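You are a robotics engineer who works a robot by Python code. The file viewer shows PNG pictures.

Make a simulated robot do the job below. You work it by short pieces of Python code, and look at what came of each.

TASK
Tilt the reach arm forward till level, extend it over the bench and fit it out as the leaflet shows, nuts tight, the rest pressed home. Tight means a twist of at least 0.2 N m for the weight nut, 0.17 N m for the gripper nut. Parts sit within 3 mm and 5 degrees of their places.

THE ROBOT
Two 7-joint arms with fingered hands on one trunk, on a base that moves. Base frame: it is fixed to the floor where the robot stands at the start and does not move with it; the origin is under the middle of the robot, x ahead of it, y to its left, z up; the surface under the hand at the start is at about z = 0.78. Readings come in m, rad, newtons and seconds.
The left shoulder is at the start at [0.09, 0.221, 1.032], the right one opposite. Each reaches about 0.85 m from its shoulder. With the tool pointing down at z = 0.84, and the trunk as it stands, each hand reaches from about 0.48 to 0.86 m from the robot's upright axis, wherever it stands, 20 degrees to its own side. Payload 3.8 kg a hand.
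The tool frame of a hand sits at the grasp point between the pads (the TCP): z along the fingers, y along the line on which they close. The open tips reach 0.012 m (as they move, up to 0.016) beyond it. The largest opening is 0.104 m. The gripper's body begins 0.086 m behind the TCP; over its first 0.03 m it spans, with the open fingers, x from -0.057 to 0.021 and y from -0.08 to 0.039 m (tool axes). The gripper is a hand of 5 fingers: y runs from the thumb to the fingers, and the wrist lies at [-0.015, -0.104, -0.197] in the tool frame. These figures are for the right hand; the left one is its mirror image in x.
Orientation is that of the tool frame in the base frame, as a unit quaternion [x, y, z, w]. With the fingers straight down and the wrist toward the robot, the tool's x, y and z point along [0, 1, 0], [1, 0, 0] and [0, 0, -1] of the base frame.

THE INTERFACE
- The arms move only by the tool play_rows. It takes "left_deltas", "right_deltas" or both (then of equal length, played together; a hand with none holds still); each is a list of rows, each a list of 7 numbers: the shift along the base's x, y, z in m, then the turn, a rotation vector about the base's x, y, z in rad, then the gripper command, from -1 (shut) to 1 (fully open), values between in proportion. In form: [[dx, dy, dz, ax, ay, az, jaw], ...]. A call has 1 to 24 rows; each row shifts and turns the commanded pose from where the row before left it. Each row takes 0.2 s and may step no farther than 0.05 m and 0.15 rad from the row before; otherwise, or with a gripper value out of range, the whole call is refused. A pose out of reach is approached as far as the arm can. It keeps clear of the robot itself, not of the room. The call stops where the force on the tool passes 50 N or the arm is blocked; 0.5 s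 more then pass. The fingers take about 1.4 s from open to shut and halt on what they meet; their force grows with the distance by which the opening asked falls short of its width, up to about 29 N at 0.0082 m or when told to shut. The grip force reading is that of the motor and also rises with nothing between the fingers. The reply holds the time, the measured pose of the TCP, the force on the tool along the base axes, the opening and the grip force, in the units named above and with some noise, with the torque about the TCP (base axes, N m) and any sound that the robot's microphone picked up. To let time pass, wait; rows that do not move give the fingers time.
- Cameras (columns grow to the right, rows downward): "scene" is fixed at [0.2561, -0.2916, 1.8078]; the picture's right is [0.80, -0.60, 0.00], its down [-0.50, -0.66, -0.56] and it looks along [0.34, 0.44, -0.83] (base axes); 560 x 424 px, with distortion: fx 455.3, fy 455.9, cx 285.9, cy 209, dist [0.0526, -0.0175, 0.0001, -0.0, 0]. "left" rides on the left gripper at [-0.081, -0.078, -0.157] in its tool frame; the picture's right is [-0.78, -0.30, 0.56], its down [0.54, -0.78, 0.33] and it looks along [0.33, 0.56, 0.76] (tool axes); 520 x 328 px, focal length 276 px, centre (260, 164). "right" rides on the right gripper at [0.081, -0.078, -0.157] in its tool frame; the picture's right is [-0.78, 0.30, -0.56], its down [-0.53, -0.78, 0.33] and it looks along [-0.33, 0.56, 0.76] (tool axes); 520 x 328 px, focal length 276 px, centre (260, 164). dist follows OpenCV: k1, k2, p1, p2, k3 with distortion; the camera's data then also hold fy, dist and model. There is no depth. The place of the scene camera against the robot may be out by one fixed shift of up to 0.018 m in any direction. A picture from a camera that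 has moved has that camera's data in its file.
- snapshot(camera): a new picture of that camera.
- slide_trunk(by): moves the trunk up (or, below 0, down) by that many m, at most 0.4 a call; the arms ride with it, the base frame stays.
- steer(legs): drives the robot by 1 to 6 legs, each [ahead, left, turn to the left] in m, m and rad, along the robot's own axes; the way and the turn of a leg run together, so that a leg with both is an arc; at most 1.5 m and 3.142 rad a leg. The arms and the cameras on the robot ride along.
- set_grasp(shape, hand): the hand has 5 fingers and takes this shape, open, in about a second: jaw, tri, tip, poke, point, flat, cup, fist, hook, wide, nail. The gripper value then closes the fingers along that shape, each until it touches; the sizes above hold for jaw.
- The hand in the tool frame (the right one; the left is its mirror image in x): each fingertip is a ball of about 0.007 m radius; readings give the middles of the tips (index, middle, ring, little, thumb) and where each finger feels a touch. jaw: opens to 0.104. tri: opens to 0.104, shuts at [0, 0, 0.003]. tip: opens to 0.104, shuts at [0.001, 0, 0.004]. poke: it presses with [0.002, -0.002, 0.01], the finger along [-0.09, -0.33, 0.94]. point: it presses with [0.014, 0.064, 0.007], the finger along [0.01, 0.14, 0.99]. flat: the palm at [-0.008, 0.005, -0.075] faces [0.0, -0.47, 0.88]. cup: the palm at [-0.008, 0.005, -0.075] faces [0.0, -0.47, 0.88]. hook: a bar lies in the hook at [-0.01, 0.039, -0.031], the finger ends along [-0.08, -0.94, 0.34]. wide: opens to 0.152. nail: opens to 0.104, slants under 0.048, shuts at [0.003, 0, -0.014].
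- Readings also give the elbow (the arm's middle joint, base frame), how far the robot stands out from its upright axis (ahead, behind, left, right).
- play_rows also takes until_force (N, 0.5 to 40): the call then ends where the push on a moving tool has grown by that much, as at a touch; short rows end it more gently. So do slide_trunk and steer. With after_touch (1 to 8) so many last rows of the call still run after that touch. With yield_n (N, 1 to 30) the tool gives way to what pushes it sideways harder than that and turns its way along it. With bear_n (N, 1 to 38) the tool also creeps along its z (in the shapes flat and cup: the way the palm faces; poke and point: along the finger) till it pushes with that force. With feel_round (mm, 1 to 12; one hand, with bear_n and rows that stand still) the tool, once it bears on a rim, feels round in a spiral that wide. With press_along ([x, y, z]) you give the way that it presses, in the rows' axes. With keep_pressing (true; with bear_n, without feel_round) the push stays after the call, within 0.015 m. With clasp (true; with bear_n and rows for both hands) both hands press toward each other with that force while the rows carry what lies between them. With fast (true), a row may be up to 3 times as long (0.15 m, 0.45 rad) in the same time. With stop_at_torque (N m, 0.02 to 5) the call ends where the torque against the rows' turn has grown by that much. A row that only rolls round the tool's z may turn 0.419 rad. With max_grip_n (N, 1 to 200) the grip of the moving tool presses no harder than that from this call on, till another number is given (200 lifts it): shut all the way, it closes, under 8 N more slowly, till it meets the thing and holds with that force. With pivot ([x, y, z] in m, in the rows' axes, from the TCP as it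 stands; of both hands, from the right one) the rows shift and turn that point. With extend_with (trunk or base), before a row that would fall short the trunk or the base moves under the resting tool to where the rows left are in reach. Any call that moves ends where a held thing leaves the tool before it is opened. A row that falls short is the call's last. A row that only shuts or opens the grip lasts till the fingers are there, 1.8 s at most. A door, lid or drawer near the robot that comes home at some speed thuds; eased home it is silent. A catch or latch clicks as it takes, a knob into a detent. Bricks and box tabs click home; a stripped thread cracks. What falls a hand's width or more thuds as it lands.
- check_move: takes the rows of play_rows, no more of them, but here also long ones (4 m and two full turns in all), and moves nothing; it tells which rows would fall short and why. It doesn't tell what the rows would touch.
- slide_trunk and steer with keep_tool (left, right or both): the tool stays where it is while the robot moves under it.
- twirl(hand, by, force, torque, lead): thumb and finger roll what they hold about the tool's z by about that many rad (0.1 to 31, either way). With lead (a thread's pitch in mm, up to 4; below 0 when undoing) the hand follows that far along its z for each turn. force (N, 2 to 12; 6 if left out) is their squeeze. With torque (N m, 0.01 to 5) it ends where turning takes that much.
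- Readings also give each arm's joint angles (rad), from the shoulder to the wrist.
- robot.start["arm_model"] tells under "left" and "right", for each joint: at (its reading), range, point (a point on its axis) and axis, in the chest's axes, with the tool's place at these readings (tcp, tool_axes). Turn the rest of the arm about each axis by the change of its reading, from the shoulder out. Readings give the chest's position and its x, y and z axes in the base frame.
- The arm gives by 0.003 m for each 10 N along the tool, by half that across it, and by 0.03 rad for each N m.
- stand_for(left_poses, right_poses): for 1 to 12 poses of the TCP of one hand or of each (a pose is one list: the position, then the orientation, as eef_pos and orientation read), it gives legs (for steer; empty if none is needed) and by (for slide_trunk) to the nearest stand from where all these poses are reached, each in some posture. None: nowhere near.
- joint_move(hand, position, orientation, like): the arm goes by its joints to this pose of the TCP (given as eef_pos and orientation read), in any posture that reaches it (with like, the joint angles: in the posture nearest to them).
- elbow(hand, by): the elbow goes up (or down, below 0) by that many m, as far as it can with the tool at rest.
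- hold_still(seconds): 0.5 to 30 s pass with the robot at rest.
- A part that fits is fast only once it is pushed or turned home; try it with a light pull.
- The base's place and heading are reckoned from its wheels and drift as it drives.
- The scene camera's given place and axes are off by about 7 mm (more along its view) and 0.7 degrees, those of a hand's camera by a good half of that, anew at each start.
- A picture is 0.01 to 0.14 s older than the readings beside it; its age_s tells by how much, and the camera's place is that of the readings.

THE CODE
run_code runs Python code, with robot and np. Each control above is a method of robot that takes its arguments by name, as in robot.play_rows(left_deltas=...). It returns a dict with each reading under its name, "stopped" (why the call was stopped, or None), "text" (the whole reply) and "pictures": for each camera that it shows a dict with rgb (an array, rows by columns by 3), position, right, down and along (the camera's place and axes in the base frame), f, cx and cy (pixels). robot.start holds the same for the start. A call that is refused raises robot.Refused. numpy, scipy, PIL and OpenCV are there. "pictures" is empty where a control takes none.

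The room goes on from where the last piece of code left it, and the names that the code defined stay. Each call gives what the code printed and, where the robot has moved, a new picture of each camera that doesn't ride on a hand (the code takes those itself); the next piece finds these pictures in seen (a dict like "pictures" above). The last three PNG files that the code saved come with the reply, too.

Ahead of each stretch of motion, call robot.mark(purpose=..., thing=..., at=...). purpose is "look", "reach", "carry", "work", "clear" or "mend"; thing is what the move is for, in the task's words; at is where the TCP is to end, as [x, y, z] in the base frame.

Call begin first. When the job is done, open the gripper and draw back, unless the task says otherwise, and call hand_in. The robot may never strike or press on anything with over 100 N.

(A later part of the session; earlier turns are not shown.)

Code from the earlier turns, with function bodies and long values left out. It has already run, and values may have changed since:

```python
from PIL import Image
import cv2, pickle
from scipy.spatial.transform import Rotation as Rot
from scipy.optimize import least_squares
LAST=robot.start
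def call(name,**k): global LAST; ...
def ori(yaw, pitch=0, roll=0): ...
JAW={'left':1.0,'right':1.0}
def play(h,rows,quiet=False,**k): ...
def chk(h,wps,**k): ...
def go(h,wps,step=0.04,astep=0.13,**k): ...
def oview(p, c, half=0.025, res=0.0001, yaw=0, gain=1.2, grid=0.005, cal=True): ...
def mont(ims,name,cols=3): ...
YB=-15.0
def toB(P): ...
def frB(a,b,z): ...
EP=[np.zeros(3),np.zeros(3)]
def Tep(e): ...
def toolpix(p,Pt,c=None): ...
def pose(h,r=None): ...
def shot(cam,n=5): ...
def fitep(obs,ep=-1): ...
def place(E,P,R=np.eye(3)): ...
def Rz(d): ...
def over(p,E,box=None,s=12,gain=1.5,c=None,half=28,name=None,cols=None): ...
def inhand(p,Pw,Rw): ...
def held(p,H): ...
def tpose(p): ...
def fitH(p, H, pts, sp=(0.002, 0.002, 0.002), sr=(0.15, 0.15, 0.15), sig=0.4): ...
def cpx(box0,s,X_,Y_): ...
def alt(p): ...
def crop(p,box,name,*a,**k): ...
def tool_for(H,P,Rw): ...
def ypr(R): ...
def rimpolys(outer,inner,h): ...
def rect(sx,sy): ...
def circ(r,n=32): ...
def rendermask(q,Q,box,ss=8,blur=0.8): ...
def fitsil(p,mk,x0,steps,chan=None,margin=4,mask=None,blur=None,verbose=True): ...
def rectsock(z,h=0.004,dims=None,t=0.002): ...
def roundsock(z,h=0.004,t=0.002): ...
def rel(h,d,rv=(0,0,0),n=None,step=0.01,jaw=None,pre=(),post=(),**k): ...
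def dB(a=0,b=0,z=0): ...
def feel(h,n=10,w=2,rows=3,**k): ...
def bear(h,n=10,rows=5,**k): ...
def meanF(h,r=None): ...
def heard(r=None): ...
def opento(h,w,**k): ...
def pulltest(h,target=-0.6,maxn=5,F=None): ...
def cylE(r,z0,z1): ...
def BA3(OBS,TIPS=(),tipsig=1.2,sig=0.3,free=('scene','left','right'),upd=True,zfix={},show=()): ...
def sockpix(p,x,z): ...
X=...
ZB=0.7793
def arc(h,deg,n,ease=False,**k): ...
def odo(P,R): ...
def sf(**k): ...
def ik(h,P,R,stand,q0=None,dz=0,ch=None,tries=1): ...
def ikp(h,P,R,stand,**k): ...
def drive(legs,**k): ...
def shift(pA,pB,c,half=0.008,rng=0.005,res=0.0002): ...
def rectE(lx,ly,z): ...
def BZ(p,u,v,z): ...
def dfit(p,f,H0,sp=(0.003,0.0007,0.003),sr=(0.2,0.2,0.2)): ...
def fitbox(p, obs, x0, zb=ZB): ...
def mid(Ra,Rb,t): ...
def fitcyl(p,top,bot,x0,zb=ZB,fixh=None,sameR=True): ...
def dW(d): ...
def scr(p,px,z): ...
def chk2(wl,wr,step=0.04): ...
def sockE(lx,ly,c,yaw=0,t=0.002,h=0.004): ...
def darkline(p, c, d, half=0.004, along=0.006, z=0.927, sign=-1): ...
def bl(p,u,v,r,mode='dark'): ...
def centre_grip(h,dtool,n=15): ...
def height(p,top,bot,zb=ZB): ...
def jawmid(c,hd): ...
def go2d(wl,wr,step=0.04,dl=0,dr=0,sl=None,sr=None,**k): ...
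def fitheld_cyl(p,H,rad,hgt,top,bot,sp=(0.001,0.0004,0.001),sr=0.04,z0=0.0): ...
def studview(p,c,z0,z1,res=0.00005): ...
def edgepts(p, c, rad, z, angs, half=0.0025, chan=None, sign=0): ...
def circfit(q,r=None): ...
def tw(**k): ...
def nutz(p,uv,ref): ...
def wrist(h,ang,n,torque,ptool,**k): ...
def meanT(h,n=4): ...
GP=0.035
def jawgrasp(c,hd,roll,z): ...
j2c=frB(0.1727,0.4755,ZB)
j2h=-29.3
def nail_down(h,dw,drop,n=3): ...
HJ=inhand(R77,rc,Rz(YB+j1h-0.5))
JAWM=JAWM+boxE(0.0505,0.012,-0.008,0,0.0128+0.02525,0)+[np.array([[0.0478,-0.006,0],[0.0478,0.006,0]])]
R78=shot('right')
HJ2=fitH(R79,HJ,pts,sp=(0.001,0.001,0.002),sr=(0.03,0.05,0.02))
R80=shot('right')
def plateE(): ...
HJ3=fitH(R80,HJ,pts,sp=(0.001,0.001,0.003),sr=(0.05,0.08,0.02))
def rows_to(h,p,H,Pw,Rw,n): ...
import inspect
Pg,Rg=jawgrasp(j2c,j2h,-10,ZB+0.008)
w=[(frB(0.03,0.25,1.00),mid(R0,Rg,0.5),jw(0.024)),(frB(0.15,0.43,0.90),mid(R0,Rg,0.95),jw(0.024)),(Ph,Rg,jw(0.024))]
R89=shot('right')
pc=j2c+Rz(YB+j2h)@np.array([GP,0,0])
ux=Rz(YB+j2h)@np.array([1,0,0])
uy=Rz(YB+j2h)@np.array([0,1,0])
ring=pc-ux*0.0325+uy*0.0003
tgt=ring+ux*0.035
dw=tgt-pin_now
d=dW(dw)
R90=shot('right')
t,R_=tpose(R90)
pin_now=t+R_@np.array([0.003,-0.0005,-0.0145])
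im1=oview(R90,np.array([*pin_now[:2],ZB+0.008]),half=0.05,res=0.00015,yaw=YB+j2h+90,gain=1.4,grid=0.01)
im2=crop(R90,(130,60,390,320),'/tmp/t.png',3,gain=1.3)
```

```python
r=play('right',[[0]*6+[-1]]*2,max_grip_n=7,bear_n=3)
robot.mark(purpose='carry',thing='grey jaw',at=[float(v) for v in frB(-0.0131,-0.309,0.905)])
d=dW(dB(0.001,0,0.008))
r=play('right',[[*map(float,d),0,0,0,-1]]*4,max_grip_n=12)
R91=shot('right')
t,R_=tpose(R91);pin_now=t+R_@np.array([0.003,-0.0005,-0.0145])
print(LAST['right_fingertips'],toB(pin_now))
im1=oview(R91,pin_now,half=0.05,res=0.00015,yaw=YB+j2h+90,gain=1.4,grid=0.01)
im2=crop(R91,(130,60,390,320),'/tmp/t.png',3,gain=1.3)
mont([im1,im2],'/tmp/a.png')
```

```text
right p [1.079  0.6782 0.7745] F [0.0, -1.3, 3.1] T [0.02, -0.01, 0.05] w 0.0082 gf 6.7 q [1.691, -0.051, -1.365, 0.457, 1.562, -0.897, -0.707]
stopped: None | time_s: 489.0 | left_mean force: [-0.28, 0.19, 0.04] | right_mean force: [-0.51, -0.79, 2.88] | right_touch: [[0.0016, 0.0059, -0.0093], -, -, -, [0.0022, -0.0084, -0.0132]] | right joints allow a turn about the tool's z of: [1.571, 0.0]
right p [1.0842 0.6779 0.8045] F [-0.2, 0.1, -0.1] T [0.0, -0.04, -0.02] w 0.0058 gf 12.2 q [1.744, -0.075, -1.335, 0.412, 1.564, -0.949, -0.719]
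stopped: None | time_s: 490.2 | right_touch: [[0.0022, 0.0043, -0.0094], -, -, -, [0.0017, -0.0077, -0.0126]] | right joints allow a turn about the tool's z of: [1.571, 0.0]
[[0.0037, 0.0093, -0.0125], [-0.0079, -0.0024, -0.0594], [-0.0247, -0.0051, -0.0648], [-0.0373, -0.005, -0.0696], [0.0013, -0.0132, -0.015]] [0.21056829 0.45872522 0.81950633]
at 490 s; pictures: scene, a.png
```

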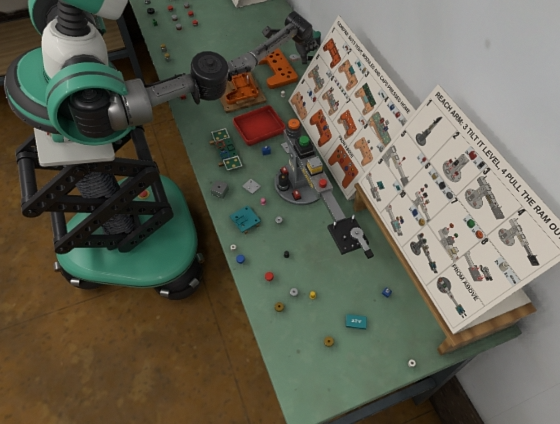

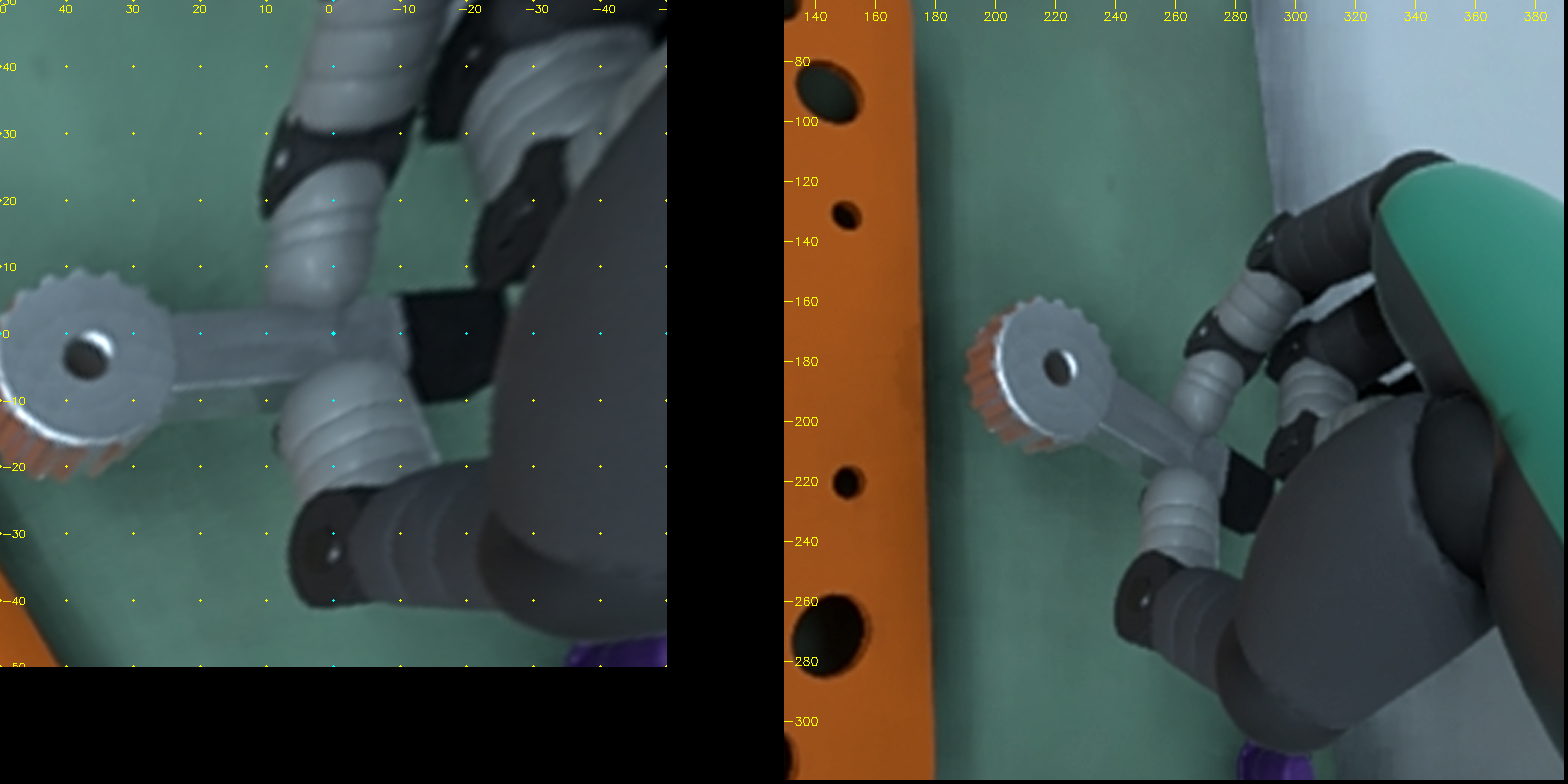

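```python
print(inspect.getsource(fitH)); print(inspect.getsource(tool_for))
for i in range(76,92):
    p=globals().get('R%d'%i)
    if p is None: continue
    t,R_=tpose(p); print(i,np.round(toB(t),4),ypr(R_),np.round(p['tips'][0]*1000,1),np.round(p['tips'][4]*1000,1))
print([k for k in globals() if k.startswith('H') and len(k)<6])
print([np.round([e.min(0),e.max(0)],4).tolist() for e in JAWM])
```

```text
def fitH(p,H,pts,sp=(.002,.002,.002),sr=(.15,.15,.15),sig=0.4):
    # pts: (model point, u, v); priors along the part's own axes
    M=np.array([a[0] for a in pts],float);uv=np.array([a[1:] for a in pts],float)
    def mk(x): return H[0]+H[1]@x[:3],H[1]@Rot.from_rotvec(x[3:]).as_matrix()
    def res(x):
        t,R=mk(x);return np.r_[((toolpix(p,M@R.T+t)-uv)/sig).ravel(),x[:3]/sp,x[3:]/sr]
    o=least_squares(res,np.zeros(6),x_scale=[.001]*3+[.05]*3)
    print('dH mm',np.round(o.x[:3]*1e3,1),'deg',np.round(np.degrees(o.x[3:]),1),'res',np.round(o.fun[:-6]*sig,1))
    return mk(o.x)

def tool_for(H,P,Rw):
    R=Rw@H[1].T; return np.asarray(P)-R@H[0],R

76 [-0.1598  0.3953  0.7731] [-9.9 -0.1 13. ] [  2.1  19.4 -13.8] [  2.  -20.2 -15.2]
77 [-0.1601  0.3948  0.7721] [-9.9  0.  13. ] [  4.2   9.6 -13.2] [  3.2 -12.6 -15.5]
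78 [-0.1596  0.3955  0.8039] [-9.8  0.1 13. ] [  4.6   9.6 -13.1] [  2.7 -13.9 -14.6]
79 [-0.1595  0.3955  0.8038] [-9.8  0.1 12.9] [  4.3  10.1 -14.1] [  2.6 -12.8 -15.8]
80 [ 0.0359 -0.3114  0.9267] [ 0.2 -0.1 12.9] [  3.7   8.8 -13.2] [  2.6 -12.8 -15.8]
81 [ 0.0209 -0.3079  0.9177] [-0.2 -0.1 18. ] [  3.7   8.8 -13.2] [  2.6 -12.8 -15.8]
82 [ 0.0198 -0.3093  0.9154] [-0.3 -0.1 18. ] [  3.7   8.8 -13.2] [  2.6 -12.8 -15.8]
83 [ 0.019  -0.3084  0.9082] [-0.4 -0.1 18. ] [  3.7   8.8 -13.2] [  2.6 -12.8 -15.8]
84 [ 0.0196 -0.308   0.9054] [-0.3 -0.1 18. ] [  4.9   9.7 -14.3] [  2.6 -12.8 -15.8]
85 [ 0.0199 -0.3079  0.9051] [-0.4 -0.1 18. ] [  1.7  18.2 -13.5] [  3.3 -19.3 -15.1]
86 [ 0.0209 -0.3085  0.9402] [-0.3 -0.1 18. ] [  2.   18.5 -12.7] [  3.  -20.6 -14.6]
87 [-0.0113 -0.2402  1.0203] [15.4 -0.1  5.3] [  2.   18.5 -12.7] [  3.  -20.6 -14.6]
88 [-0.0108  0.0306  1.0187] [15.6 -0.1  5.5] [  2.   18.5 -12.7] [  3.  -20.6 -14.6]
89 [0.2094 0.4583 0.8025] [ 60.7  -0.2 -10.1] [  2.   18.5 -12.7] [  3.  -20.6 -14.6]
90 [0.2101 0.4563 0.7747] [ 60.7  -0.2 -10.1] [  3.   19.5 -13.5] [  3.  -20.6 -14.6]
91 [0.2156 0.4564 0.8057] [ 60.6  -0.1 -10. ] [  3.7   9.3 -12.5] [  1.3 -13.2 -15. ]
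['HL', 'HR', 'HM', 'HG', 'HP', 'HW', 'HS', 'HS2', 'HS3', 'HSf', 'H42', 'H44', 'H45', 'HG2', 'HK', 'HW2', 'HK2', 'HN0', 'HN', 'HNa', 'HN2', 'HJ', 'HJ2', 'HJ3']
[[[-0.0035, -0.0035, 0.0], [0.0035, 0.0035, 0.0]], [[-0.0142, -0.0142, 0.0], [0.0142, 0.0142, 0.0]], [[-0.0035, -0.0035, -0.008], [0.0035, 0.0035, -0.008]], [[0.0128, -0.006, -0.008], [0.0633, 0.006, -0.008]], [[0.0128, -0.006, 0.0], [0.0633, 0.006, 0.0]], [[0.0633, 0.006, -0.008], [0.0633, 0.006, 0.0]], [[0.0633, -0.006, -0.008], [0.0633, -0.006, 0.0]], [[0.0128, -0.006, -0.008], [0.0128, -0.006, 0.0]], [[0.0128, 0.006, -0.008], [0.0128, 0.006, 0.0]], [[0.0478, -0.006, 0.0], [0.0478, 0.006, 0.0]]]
at 490 s; pictures: none, as the robot has not moved
```

```python
t,R_=tpose(R90)
pin90=t+R_@np.array([0.003,-0.0005,-0.0145])
ring90=np.array([*(pin90-ux*0.0355)[:2],ZB+0.008])
HJb=inhand(R90,ring90,Rz(YB+j2h))
print(np.round(HJb[0]*1000,1))
def ovH(p,H,M,box,s=10,gain=1.4):
    Pw,Rw=held(p,H); return over(p,[e@Rw.T+Pw for e in M],box=box,s=s,gain=gain)
im1=ovH(R91,HJb,JAWM,(180,150,300,245),s=7)
im0=ovH(R90,HJb,JAWM,(180,150,300,245),s=7)
mont([im0,im1],'/tmp/a.png')
crop(R91,(180,150,300,245),'/tmp/b.png',12,gain=1.6);
```

```text
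[ 38.2  -0.5 -19.6]
at 490 s; pictures: a.png
```

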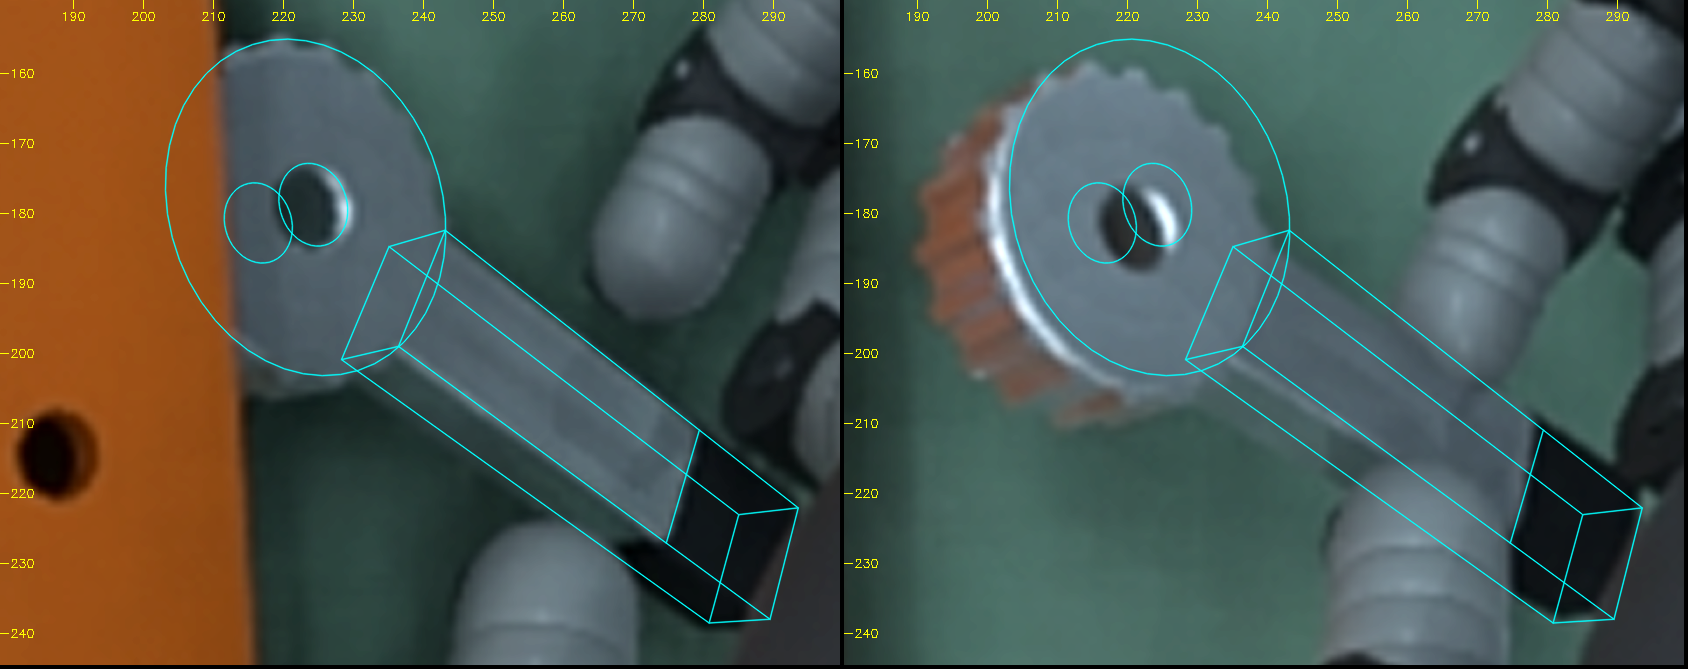

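```python
HJc=fitH(R91,HJb,[((0,0,0),221.8,182.2),((0.0478,0.006,0),277.9,208.2),((0.0128,-0.006,0),233.6,200.5),((0.0128,0.006,0),240.0,185.5)],sp=(.0015,.002,.0015),sr=(.1,.1,.12),sig=0.5)
im1=ovH(R91,HJc,JAWM,(180,150,300,245),s=9)
Image.fromarray(im1).save('/tmp/a.png')
PJ2=frB(-0.0131,-0.274,0.919)
Pt,Rt=tool_for(HJc,PJ2,Rz(YB-90));print(toB(Pt),ypr(Rt))
st=(-0.64,-0.09,0)
ikp('right',Pt,Rt,st)
for h,P,R_2 in [('right',frB(0.03,-0.544,0.785),ori(YB+0,0,0)),('right',frB(-0.19,-0.319,0.775),ori(YB+0,0,0)),('right',frB(-0.117,-0.435,0.775),ori(YB,0,0)),('right',frB(-0.2387,-0.1264,0.78),ori(YB+30,0,0)),('left',frB(-0.2387,-0.1264,0.78),ori(YB-30,0,0)),
  ('left',frB(-0.18,-0.055,0.79),ori(YB-76,0,0)),('right',frB(-0.18,-0.055,0.79),ori(YB-76,0,0)),('right',frB(-0.18,-0.055,0.79),ori(YB+14,0,0)),('right',frB(0,-0.265,0.925),ori(YB+90,0,0)),('left',frB(0,-0.265,0.925),ori(YB,0,0)),('left',frB(-0.047,0.142,0.79),ori(YB-70,0,0)),('left',frB(0,-0.29,0.94),ori(YB-90,0,0))]:
    print(ypr(R_2),end=' ');ikp(h,P,R_2,st)
```

```text
dH mm [ 0.3 -1.9 -2.2] deg [1.9 0.  4.5] res [-0.6  0.1 -0.2  0.4  0.6  0.9  0.3 -1.5]
[-0.0143281  -0.31477398  0.90865986] [ -4.5  -2.2 -10.2]
right [-0.014 -0.315  0.909] err 0.0 [ 1.8   0.85 -1.28  1.73  0.99 -1.56  0.82] elbow [-0.34 -0.51  1.03]
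[ 0. -0.  0.] right [ 0.03  -0.544  0.785] err 0.0 [ 1.17  1.   -0.66  1.25  1.11 -1.09  0.05] elbow [-0.4  -0.55  0.94]
[ 0. -0.  0.] right [-0.19  -0.319  0.775] err 0.6 [ 1.51  1.45 -1.45  2.46  0.78 -1.16  1.18] elbow [-0.49 -0.6   1.01]
[ 0. -0.  0.] right [-0.117 -0.435  0.775] err 0.0 [ 1.11  1.52 -0.99  2.1   1.04 -0.92  0.74] elbow [-0.51 -0.6   1.02]
[30. -0.  0.] right [-0.239 -0.126  0.78 ] err 0.6 [ 1.34  0.87 -1.31  2.46  0.71 -1.38  1.01] elbow [-0.36 -0.51  0.93]
[-30.  -0.   0.] left [-0.239 -0.126  0.78 ] err 0.0 [ 1.29  0.55 -1.31  2.32  0.6  -1.55  1.05] elbow [-0.32  0.26  0.9 ]
[-76.  -0.   0.] left [-0.18  -0.055  0.79 ] err 0.0 [ 1.23  0.8  -1.02  2.06  1.37 -1.2  -0.24] elbow [-0.36  0.32  0.91]
[-76.  -0.   0.] right [-0.18  -0.055  0.79 ] err 0.0 [ 1.98 -0.02 -1.81  1.54  1.52 -1.96  2.85] elbow [-0.26 -0.28  1.06]
[14. -0.  0.] right [-0.18  -0.055  0.79 ] err 0.0 [ 1.37  0.46 -1.3   2.14  0.6  -1.64  1.22] elbow [-0.3  -0.41  0.91]
[90. -0.  0.] right [ 0.    -0.265  0.925] err 0.0 [ 1.75  0.56 -1.01  0.98  1.8  -1.66 -1.1 ] elbow [-0.29 -0.44  1.02]
[ 0. -0.  0.] left [ 0.    -0.265  0.925] err 0.0 [ 2.03 -0.27 -1.53  0.81  1.12 -1.38  1.11] elbow [-0.28  0.03  1.08]
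[-70.  -0.   0.] left [-0.047  0.142  0.79 ] err 0.0 [ 1.3   0.94 -0.91  1.49  1.7  -1.28 -0.84] elbow [-0.38  0.35  0.95]
[-90.  -0.   0.] left [-0.   -0.29  0.94] err 22.7 [ 2.04 -0.35 -1.57  0.29  2.19 -1.24 -0.96] elbow [-0.29  0.    1.08]
at 490 s; pictures: a.png
```

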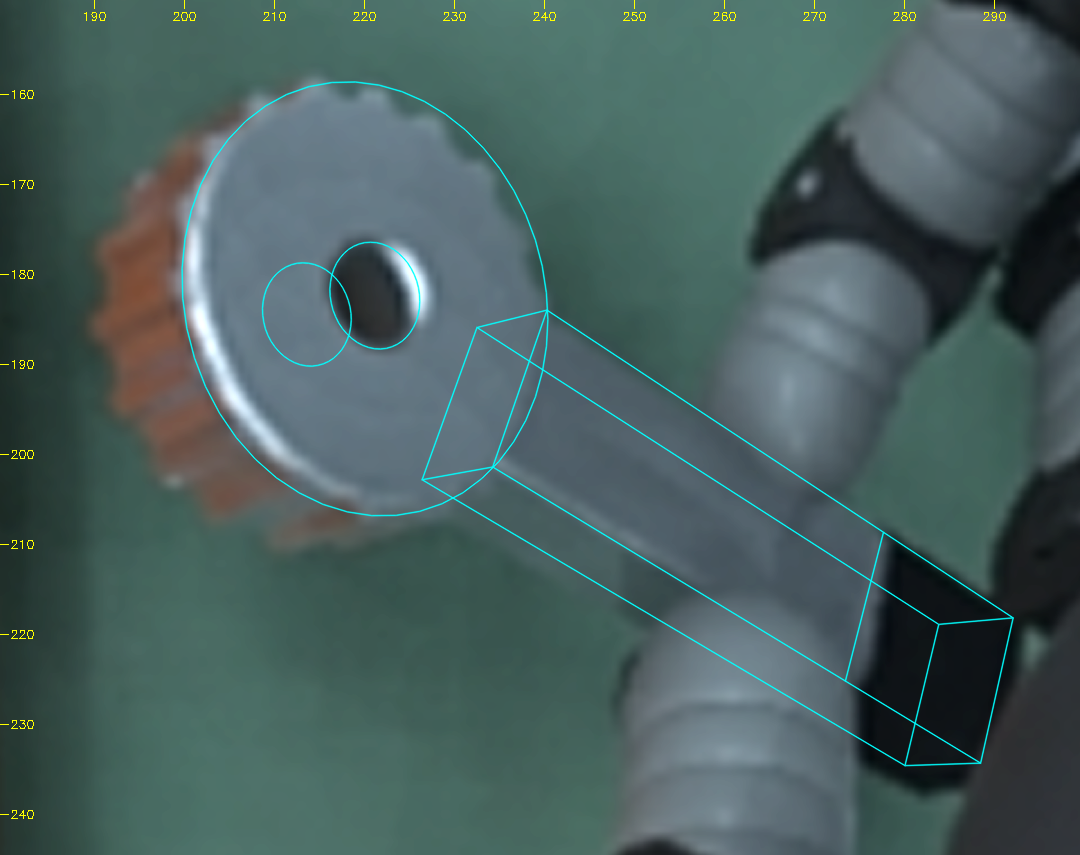

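```python
R91b=shot('right')
ims=[crop(p,(180,140,310,250),'/tmp/t.png',5,gain=1.5) for p in (R78,R80,R91b)]
mont(ims,'/tmp/a.png')
for H in (HJ,HJ2,HJ3,HJb,HJc):
    # pinch point in jaw coords
    print(np.round(H[1].T@(np.array([0.0037,0.0093,-0.0125])-H[0])*1000,1),np.round(H[1].T@(np.array([0.002,-0.013,-0.015])-H[0])*1000,1))
print(LAST['text'])
```

```text
[35.1 10.4 -2.2] [ 37.4 -11.9  -0.1]
[35.6 10.2 -2.2] [ 37.7 -12.2  -0.2]
[35.7 10.3 -2. ] [ 38.  -12.   -0.1]
[35.2  9.8 -0.9] [ 36.4 -12.5   1.9]
[35.7  8.9  1. ] [ 35.2 -13.3   4.5]
time_s: 490.2
left_eef_pos: [0.9112, 1.2248, 1.0006]
left_orientation: [0.867, 0.499, 0.001, 0.0]
left_wrist_force: [0.3, 0.9, 0.2]
left_ft_torque: [0.04, 0.01, 0.01]
left_gripper_width: 0.0308
left_finger_force: 0.1
left_shape: tip
left_fingertips: [[-0.0011, 0.0222, 0.0038], [0.0083, -0.0035, -0.0466], [0.025, -0.0067, -0.0557], [0.0363, -0.0078, -0.0625], [0.0001, -0.0233, 0.0031]]
left_joint angles: [1.819, 1.799, -1.075, 1.731, 1.847, -1.407, -0.286]
left_elbow: [0.5356, 1.3199, 1.0519]
right_eef_pos: [1.0911, 0.6821, 0.8045]
right_orientation: [0.379, 0.921, -0.035, 0.081]
right_wrist_force: [-0.2, 0.1, -0.1]
right_ft_torque: [0.0, -0.04, -0.02]
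right_gripper_width: 0.0058
right_finger_force: 12.2
right_shape: nail
right_fingertips: [[0.0037, 0.0093, -0.0125], [-0.0079, -0.0024, -0.0594], [-0.0247, -0.0051, -0.0648], [-0.0373, -0.005, -0.0696], [0.0013, -0.0132, -0.015]]
right_touch: [[0.0022, 0.0043, -0.0094], -, -, -, [0.0017, -0.0077, -0.0126]]
right_joint angles: [1.744, -0.075, -1.335, 0.412, 1.564, -0.949, -0.719]
right_elbow: [0.6775, 0.5757, 1.0114]
right joints allow a turn about the tool's z of: [1.571, 0.0]
trunk travel left (down, up): [-0.128, 0.328]
robot x, y, heading: [0.3578, 0.8405, -0.256]
stands out: [0.803, 0.358, 0.599, 0.35]
chest position: [0.4061, 0.8276, 1.0466]
chest axes: [[0.9285, -0.2466, -0.2776], [0.2566, 0.9665, -0.0004], [0.2684, -0.0709, 0.9607]]
at 490 s; pictures: a.png
```

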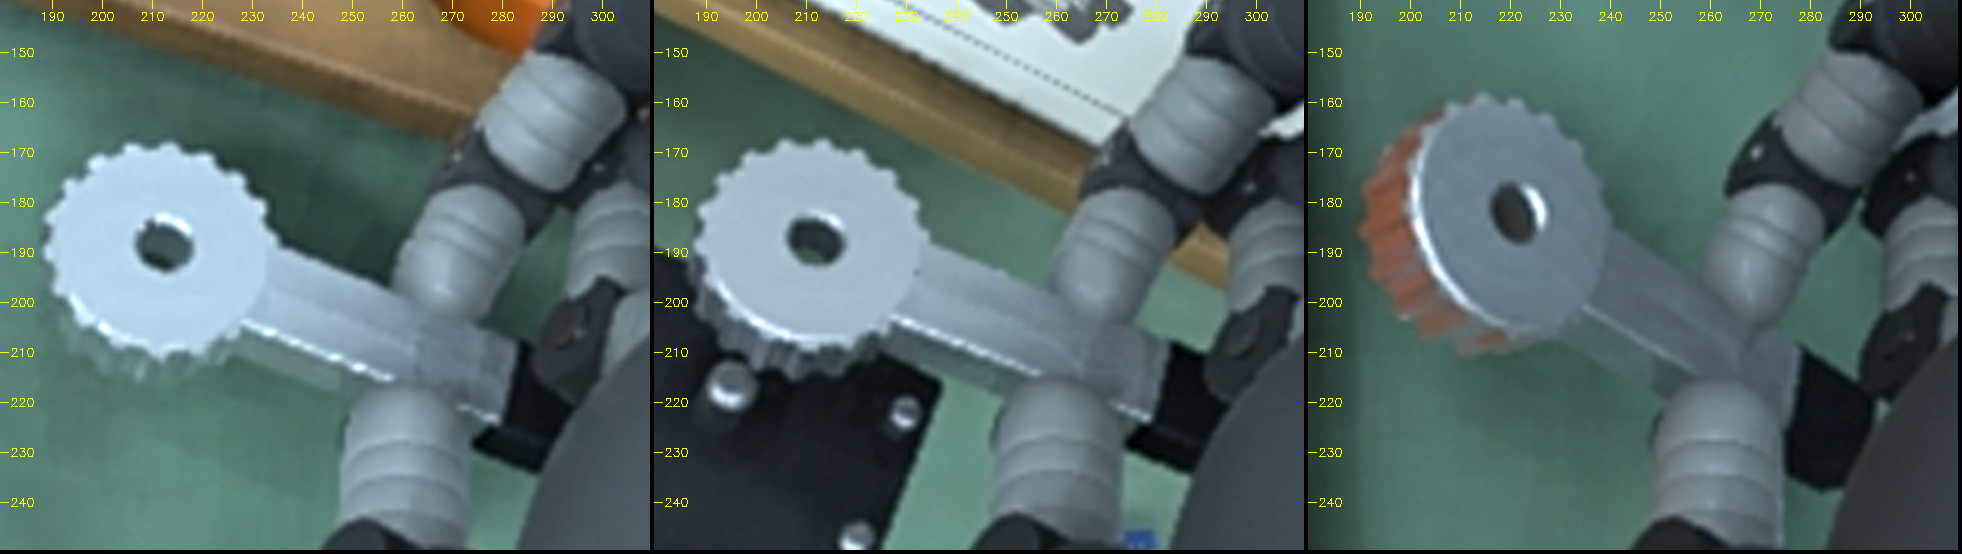

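```python
r=call('hold_still',seconds=2.0)
R92=shot('right')
print(LAST['right_gripper_width'],LAST['right_finger_force'],LAST['right_fingertips'],LAST['right_touch'])
print(shift(R91,R92,(215,182),14),shift(R91,R92,(280,218),8))
```

```text
0.0058 11.4 [[0.0034, 0.0093, -0.0131], [-0.0079, -0.0024, -0.0594], [-0.0247, -0.0051, -0.0648], [-0.0373, -0.005, -0.0696], [0.0034, -0.0129, -0.0154]] [[0.0009, 0.0044, -0.0099], None, None, None, [0.001, -0.0076, -0.0112]]
Traceback (most recent call last):
  File "code215", line 4, in <module>
    print(shift(R91,R92,(215,182),14),shift(R91,R92,(280,218),8))
          ~~~~~^^^^^^^^^^^^^^^^^^^^^^
  File "code83", line 3, in shift
    A=oview(pA,c,half,res,YB,1,0).astype(np.float32);B=oview(pB,c,half+rng,res,YB,1,0).astype(np.float32)
      ~~~~~^^^^^^^^^^^^^^^^^^^^^^
  File "code12", line 6, in oview
    A,B=np.meshgrid(-t,-t,indexing='ij'); ca,sa=np.cos(np.radians(yaw)),np.sin(np.radians(yaw))
        ~~~~~~~~~~~^^^^^^^^^^^^^^^^^^^^^
numpy._core._exceptions._ArrayMemoryError: Unable to allocate 146. GiB for an array with shape (140000, 140000) and data type float64
at 492 s; pictures: scene
```

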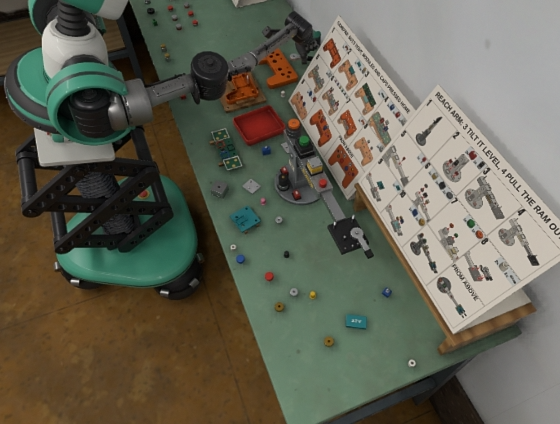

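```python
def pxshift(pA,pB,u,v,h=10,rng=6,s=4):
    A=pA['rgbf'].astype(np.float32).mean(2);B=pB['rgbf'].astype(np.float32).mean(2)
    a=cv2.resize(A[v-h:v+h,u-h:u+h],None,fx=s,fy=s,interpolation=cv2.INTER_CUBIC);b=cv2.resize(B[v-h-rng:v+h+rng,u-h-rng:u+h+rng],None,fx=s,fy=s,interpolation=cv2.INTER_CUBIC)
    m=cv2.matchTemplate(b,a,cv2.TM_CCOEFF_NORMED);j,i=np.unravel_index(m.argmax(),m.shape)
    return round(i/s-rng,2),round(j/s-rng,2),round(float(m.max()),2)
print(pxshift(R91,R92,220,182,10),pxshift(R91,R92,281,214,7))
```

```text
(np.float64(2.25), np.float64(-6.0), 0.97) (np.float64(-0.5), np.float64(2.5), 0.96)
at 492 s; pictures: none, as the robot has not moved
```

```python
print(pxshift(R91,R92,220,182,10,rng=12),pxshift(R91,R92,281,214,7),pxshift(R90,R92,224,179,8,rng=12))
ims=[crop(p,(180,140,310,250),'/tmp/t.png',5,gain=1.5) for p in (R90,R91,R92)]
mont(ims,'/tmp/a.png')
```

```text
(np.float64(2.25), np.float64(-6.25), 0.98) (np.float64(-0.5), np.float64(2.5), 0.96) (np.float64(-0.5), np.float64(-3.5), 0.95)
at 492 s; pictures: a.png
```

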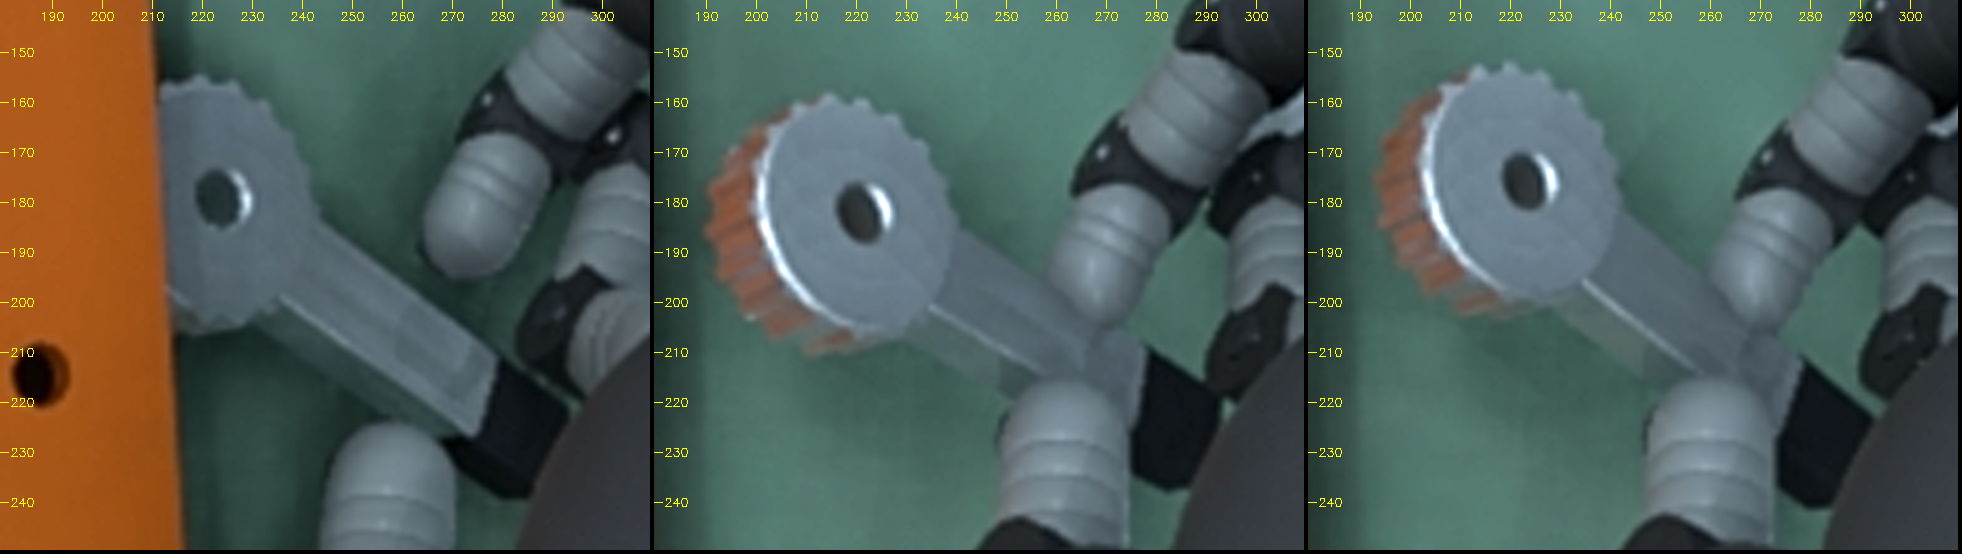

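```python
P0,R0=pose('right');Rn=ori(YB+0,0,-9)
w=[(frB(0.185,0.445,0.87),mid(R0,Rn,0.1),-1),(frB(0.10,0.34,0.98),mid(R0,Rn,0.55),-1),(frB(0.09,0.21,1.005),Rn,-1)]
r=chk('right',w,step=0.03)
r=go('right',w,step=0.03)
R93=shot('right')
print(LAST['right_gripper_width'],LAST['right_finger_force'],LAST['right_fingertips'],LAST['right_touch'],LAST['stands out'])
print(pxshift(R92,R93,222,176,10,rng=12),pxshift(R92,R93,281,216,7))
crop(R93,(0,0,520,328),'/tmp/a.png',3,gain=1.3);
```

```text
right 14 rows: every row is in reach
right fingertips at the last pose, as now bent (base frame): [[0.917, 0.479, 1.018], [0.905, 0.478, 1.065], [0.898, 0.464, 1.074], [0.895, 0.453, 1.08], [0.895, 0.485, 1.02]]
right p [0.9015 0.4721 1.0064] F [0.4, 0.8, 0.2] T [0.03, 0.0, -0.01] w 0.0058 gf 11.6 q [2.119, 0.831, -1.45, 1.667, 1.211, -1.527, 0.763]
stopped: None | time_s: 495.5 | right_touch: [[0.0012, 0.0041, -0.0098], -, -, -, [0.0014, -0.0087, -0.0109]] | right joints allow a turn about the tool's z of: [1.92, -1.92]
0.0058 11.6 [[0.0034, 0.0093, -0.0131], [-0.0079, -0.0024, -0.0594], [-0.0247, -0.0051, -0.0648], [-0.0373, -0.005, -0.0696], [0.0034, -0.0129, -0.0154]] [[0.0012, 0.0041, -0.0098], None, None, None, [0.0014, -0.0087, -0.0109]] [0.677, 0.358, 0.599, 0.487]
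(np.float64(0.0), np.float64(0.25), 0.83) (np.float64(-0.25), np.float64(0.25), 0.85)
at 495 s; pictures: scene
```

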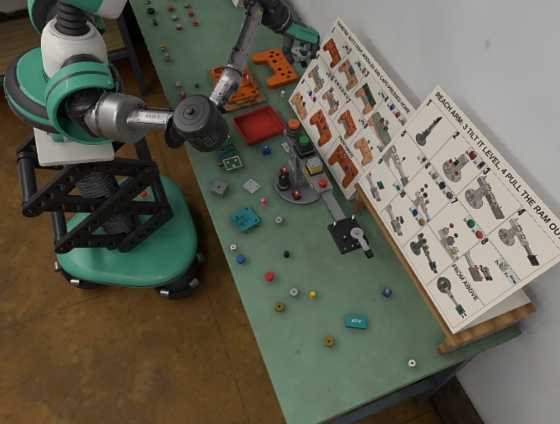

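```python
print(toB(np.zeros(3)))
x,y,th=LAST['robot x, y, heading'];Re,te=Tep(EP[-1])
pw=Re@np.array([x,y,0])+te; thw=th+EP[-1][2]
d=Rz(-np.degrees(thw))@(frB(-0.635,-0.09,0)-pw)
print(toB(pw),np.degrees(thw)-YB,d)
r=drive([[float(d[0]),float(d[1]),float(np.radians(YB)-thw)]])
R94=shot('right');L54=shot('left');S34=shot('scene')
print(pxshift(R93,R94,222,176,10,rng=12),pxshift(R93,R94,281,216,7))
crop(R94,(0,0,520,328),'/tmp/a.png',3,gain=1.3);
im=crop(R94,(0,0,520,328),'/tmp/t.png',3,gain=1.3);Image.fromarray(im).save('/tmp/a.png')
```

```text
[-0.65809313 -0.47901311  0.        ]
[-0.53535394  0.41519043  0.        ] 0.6728468045940144 [-0.1055717  -0.50398544  0.        ]
left p [0.673  0.7501 1.0011] F [0.5, -0.2, -0.5] T [-0.01, -0.05, 0.01] w 0.0308 gf 0.1 q [1.815, 1.801, -1.082, 1.733, 1.847, -1.4, -0.288]
right p [0.6636 0.0032 1.0037] F [-0.4, -0.2, -0.2] T [0.01, -0.01, 0.03] w 0.0058 gf 11.9 q [2.121, 0.827, -1.45, 1.663, 1.211, -1.529, 0.759]
stopped: None | time_s: 499.1 | right_touch: [[0.001, 0.0043, -0.0106], -, -, -, [0.0007, -0.0081, -0.0109]]
base [-0.643 -0.077] -0.641747807071475
(np.float64(-0.75), np.float64(2.25), 0.98) (np.float64(4.75), np.float64(-6.0), 0.66)
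at 499 s; pictures: scene, a.png
```

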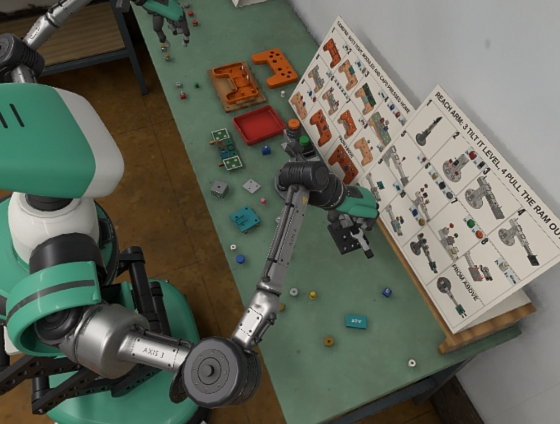

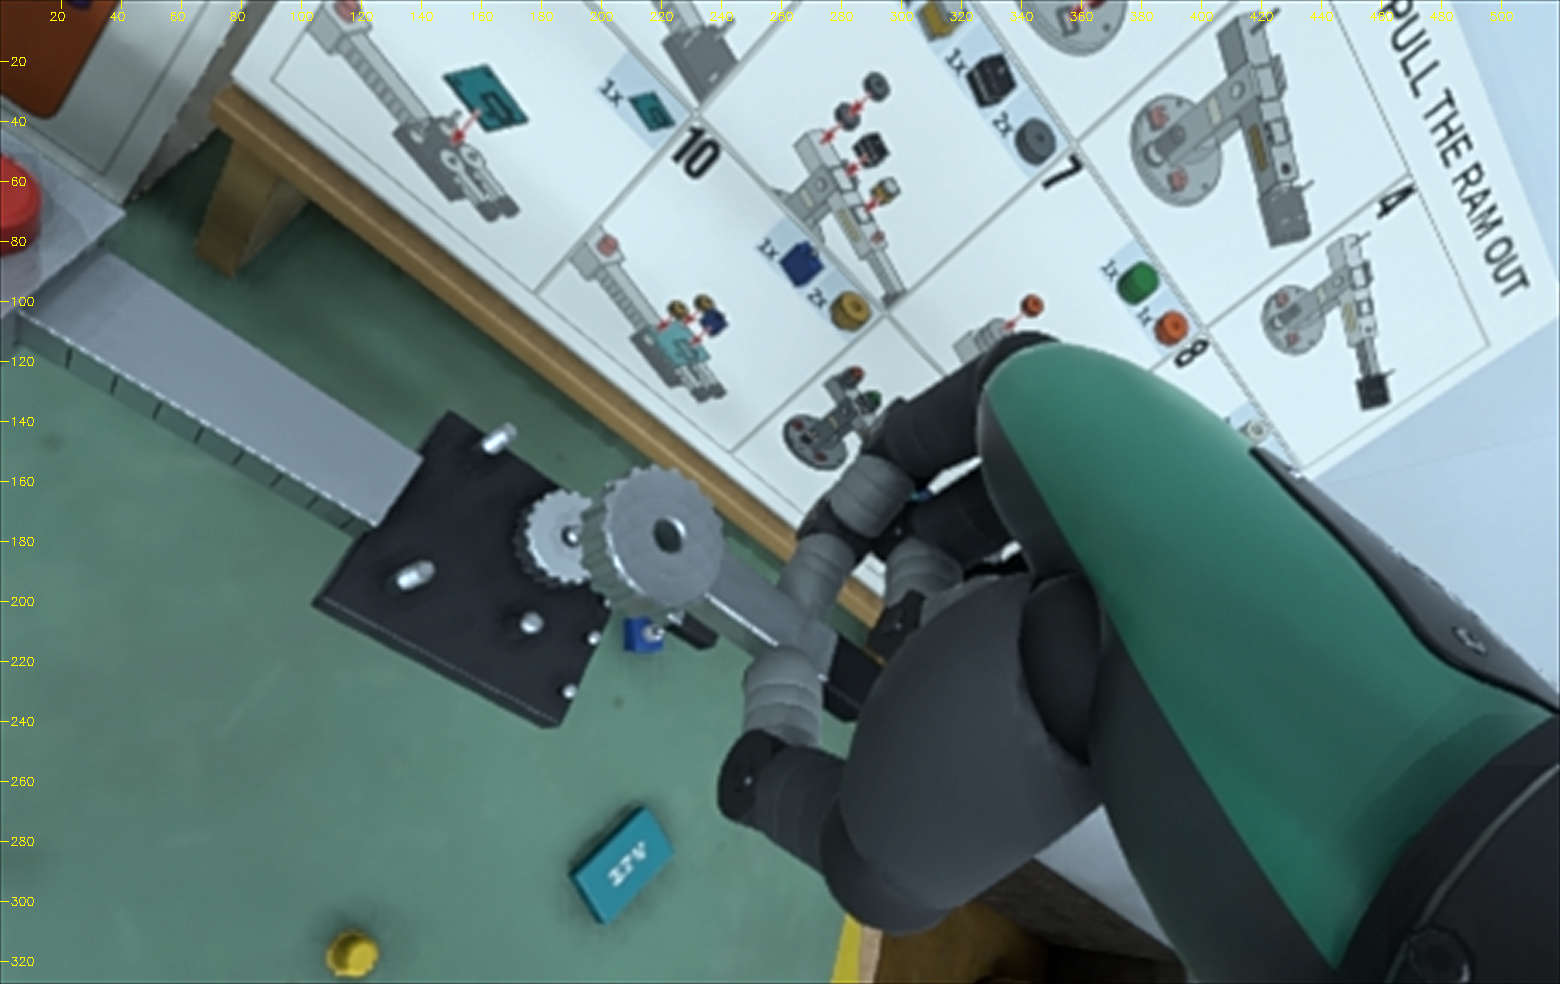

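```python
X['stR']=frB(0.025,-0.238,0.9374);X['stF']=frB(-0.020,-0.2378,0.9374);X['pgR']=frB(0.018,-0.2738,0.924);X['pgF']=frB(-0.0131,-0.274,0.924)
X['gp3']=frB(-0.004,-0.297,0.917);X['gp4']=frB(-0.022,-0.297,0.917)
f3=lambda x,y:((x+0.5)/3-0.5,(y+0.5)/3-0.5)
fitep([(X['stR'],(R94,*f3(509,431))),(X['stF'],(R94,*f3(425,569))),(X['pgF'],(R94,*f3(533,620))),(X['pgR'],(R94,*f3(574,536))),(X['gp3'],(R94,*f3(595,636))),(X['gp4'],(R94,*f3(570,691))),(X['bl'],(R94,*f3(648,633)))])
print(toB(tpose(R94)[0]),ypr(tpose(R94)[1]))
im=over(R94,plateE(),box=(95,125,305,250),s=7,gain=1.4)
Image.fromarray(im).save('/tmp/a.png')
```

```text
drift [-0.0026 -0.0029  0.0058] [[-0.4, 0.9], [-0.4, -0.5], [-0.5, 0.8], [0.7, -0.8], [0.1, 0.2], [0.4, -0.5], [1.4, 0.1]]
[-0.01858831 -0.29899345  1.00509953] [-0.8  0.2 -8.7]
at 499 s; pictures: a.png
```

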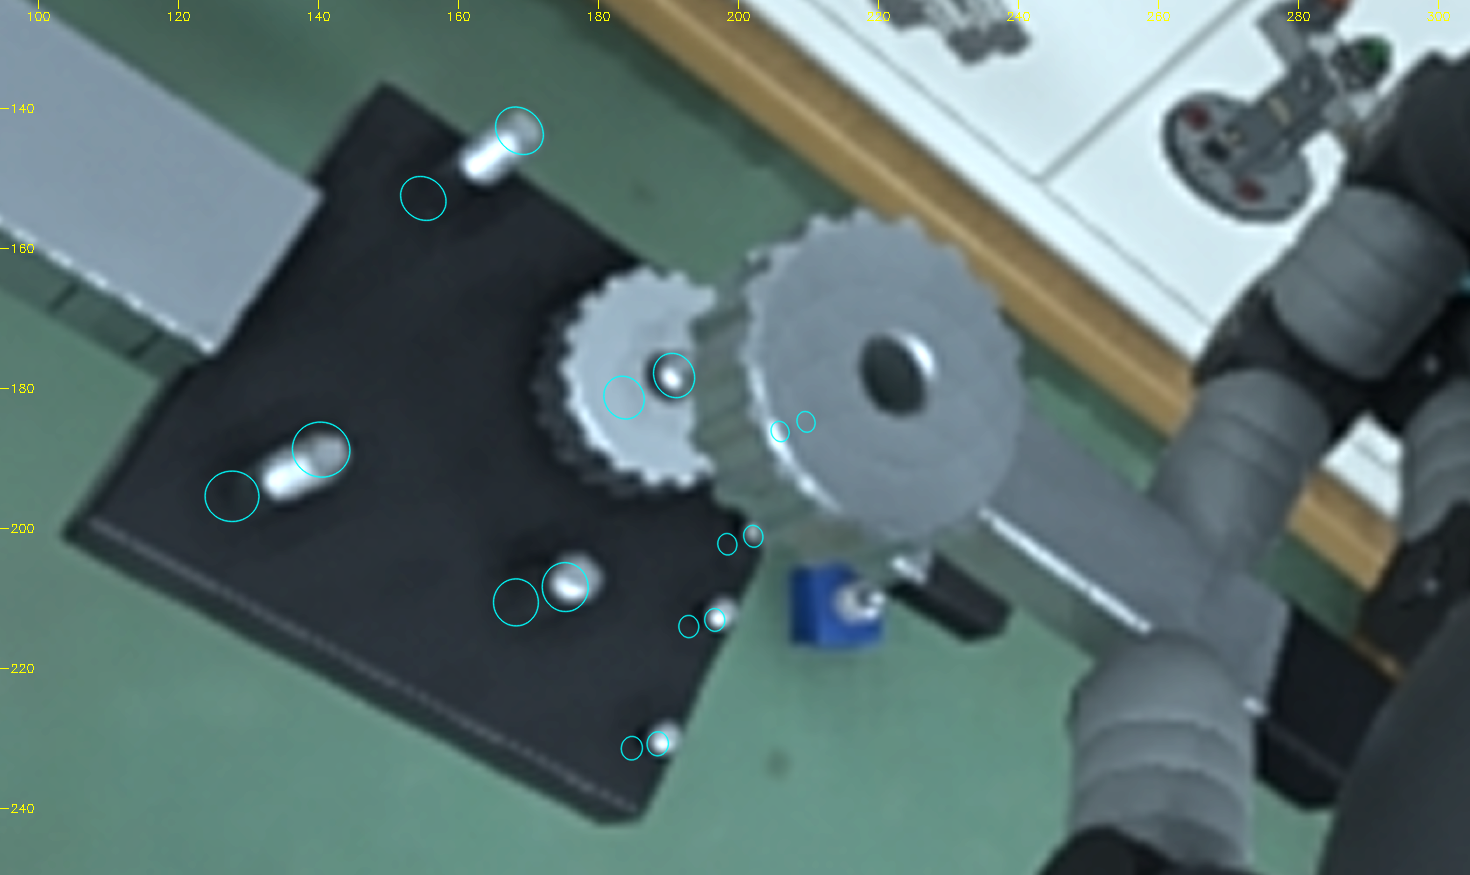

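```python
def fitJ(p,H,hole,pad,edge,yoff=-0.0006):
    tips=p['tips'];pm=(tips[0]+tips[4])/2
    def mk(x): return H[0]+H[1]@x[:3],H[1]@Rot.from_rotvec(x[3:]).as_matrix()
    def res(x):
        t,R=mk(x);o=[]
        o+=list((toolpix(p,t[None])[0]-hole)/0.3)
        o+=list((toolpix(p,(R@np.array([0.0478,0.006,0])+t)[None])[0]-pad)/0.6)
        a,b=toolpix(p,np.array([[0.0128,-0.006,0],[0.0478,-0.006,0]])@R.T+t);n=np.array([b[1]-a[1],a[0]-b[0]]);n/=np.linalg.norm(n)
        o+=[((np.array(e)-a)@n)/0.5 for e in edge]
        o+=[((R.T@(pm-t))[1]-yoff)/0.0004]
        return np.r_[o,x[:3]/np.array([.0015,.004,.003]),x[3:]/np.array([.06,.08,.2])]
    o=least_squares(res,np.zeros(6),x_scale=[.001]*3+[.05]*3)
    print('dH mm',np.round(o.x[:3]*1e3,1),'deg',np.round(np.degrees(o.x[3:]),1),'res',np.round(o.fun[:-6],1))
    t,R=mk(o.x);print('tips in jaw',np.round(R.T@(tips[0]-t)*1e3,1),np.round(R.T@(tips[4]-t)*1e3,1))
    return t,R
HJd=fitJ(R94,HJb,(222.7,177.8),(278.3,211.3),[(235,197.8),(258.5,214.5),(274.5,226)])
JAWM10=[np.where(np.arange(3)==2,e*1.25,e) for e in JAWM]
im1=ovH(R94,HJd,JAWM10,(180,145,300,245),s=9)
Image.fromarray(im1).save('/tmp/a.png')
Pt,Rt=tool_for(HJd,PJ2,Rz(YB-90));print(toB(Pt),ypr(Rt))
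```

```text
dH mm [-1.5 -0.6  0.7] deg [-4.8 -1.1 -0.4] res [ 0.   0.1  0.8 -0.8 -0.2  0.5  0.8 -0.5]
tips in jaw [35.5 10.   0.1] [ 36.6 -11.6  -0.3]
[-0.01062518 -0.31626179  0.90513996] [ 0.4  4.6 -9.1]
at 499 s; pictures: a.png
```

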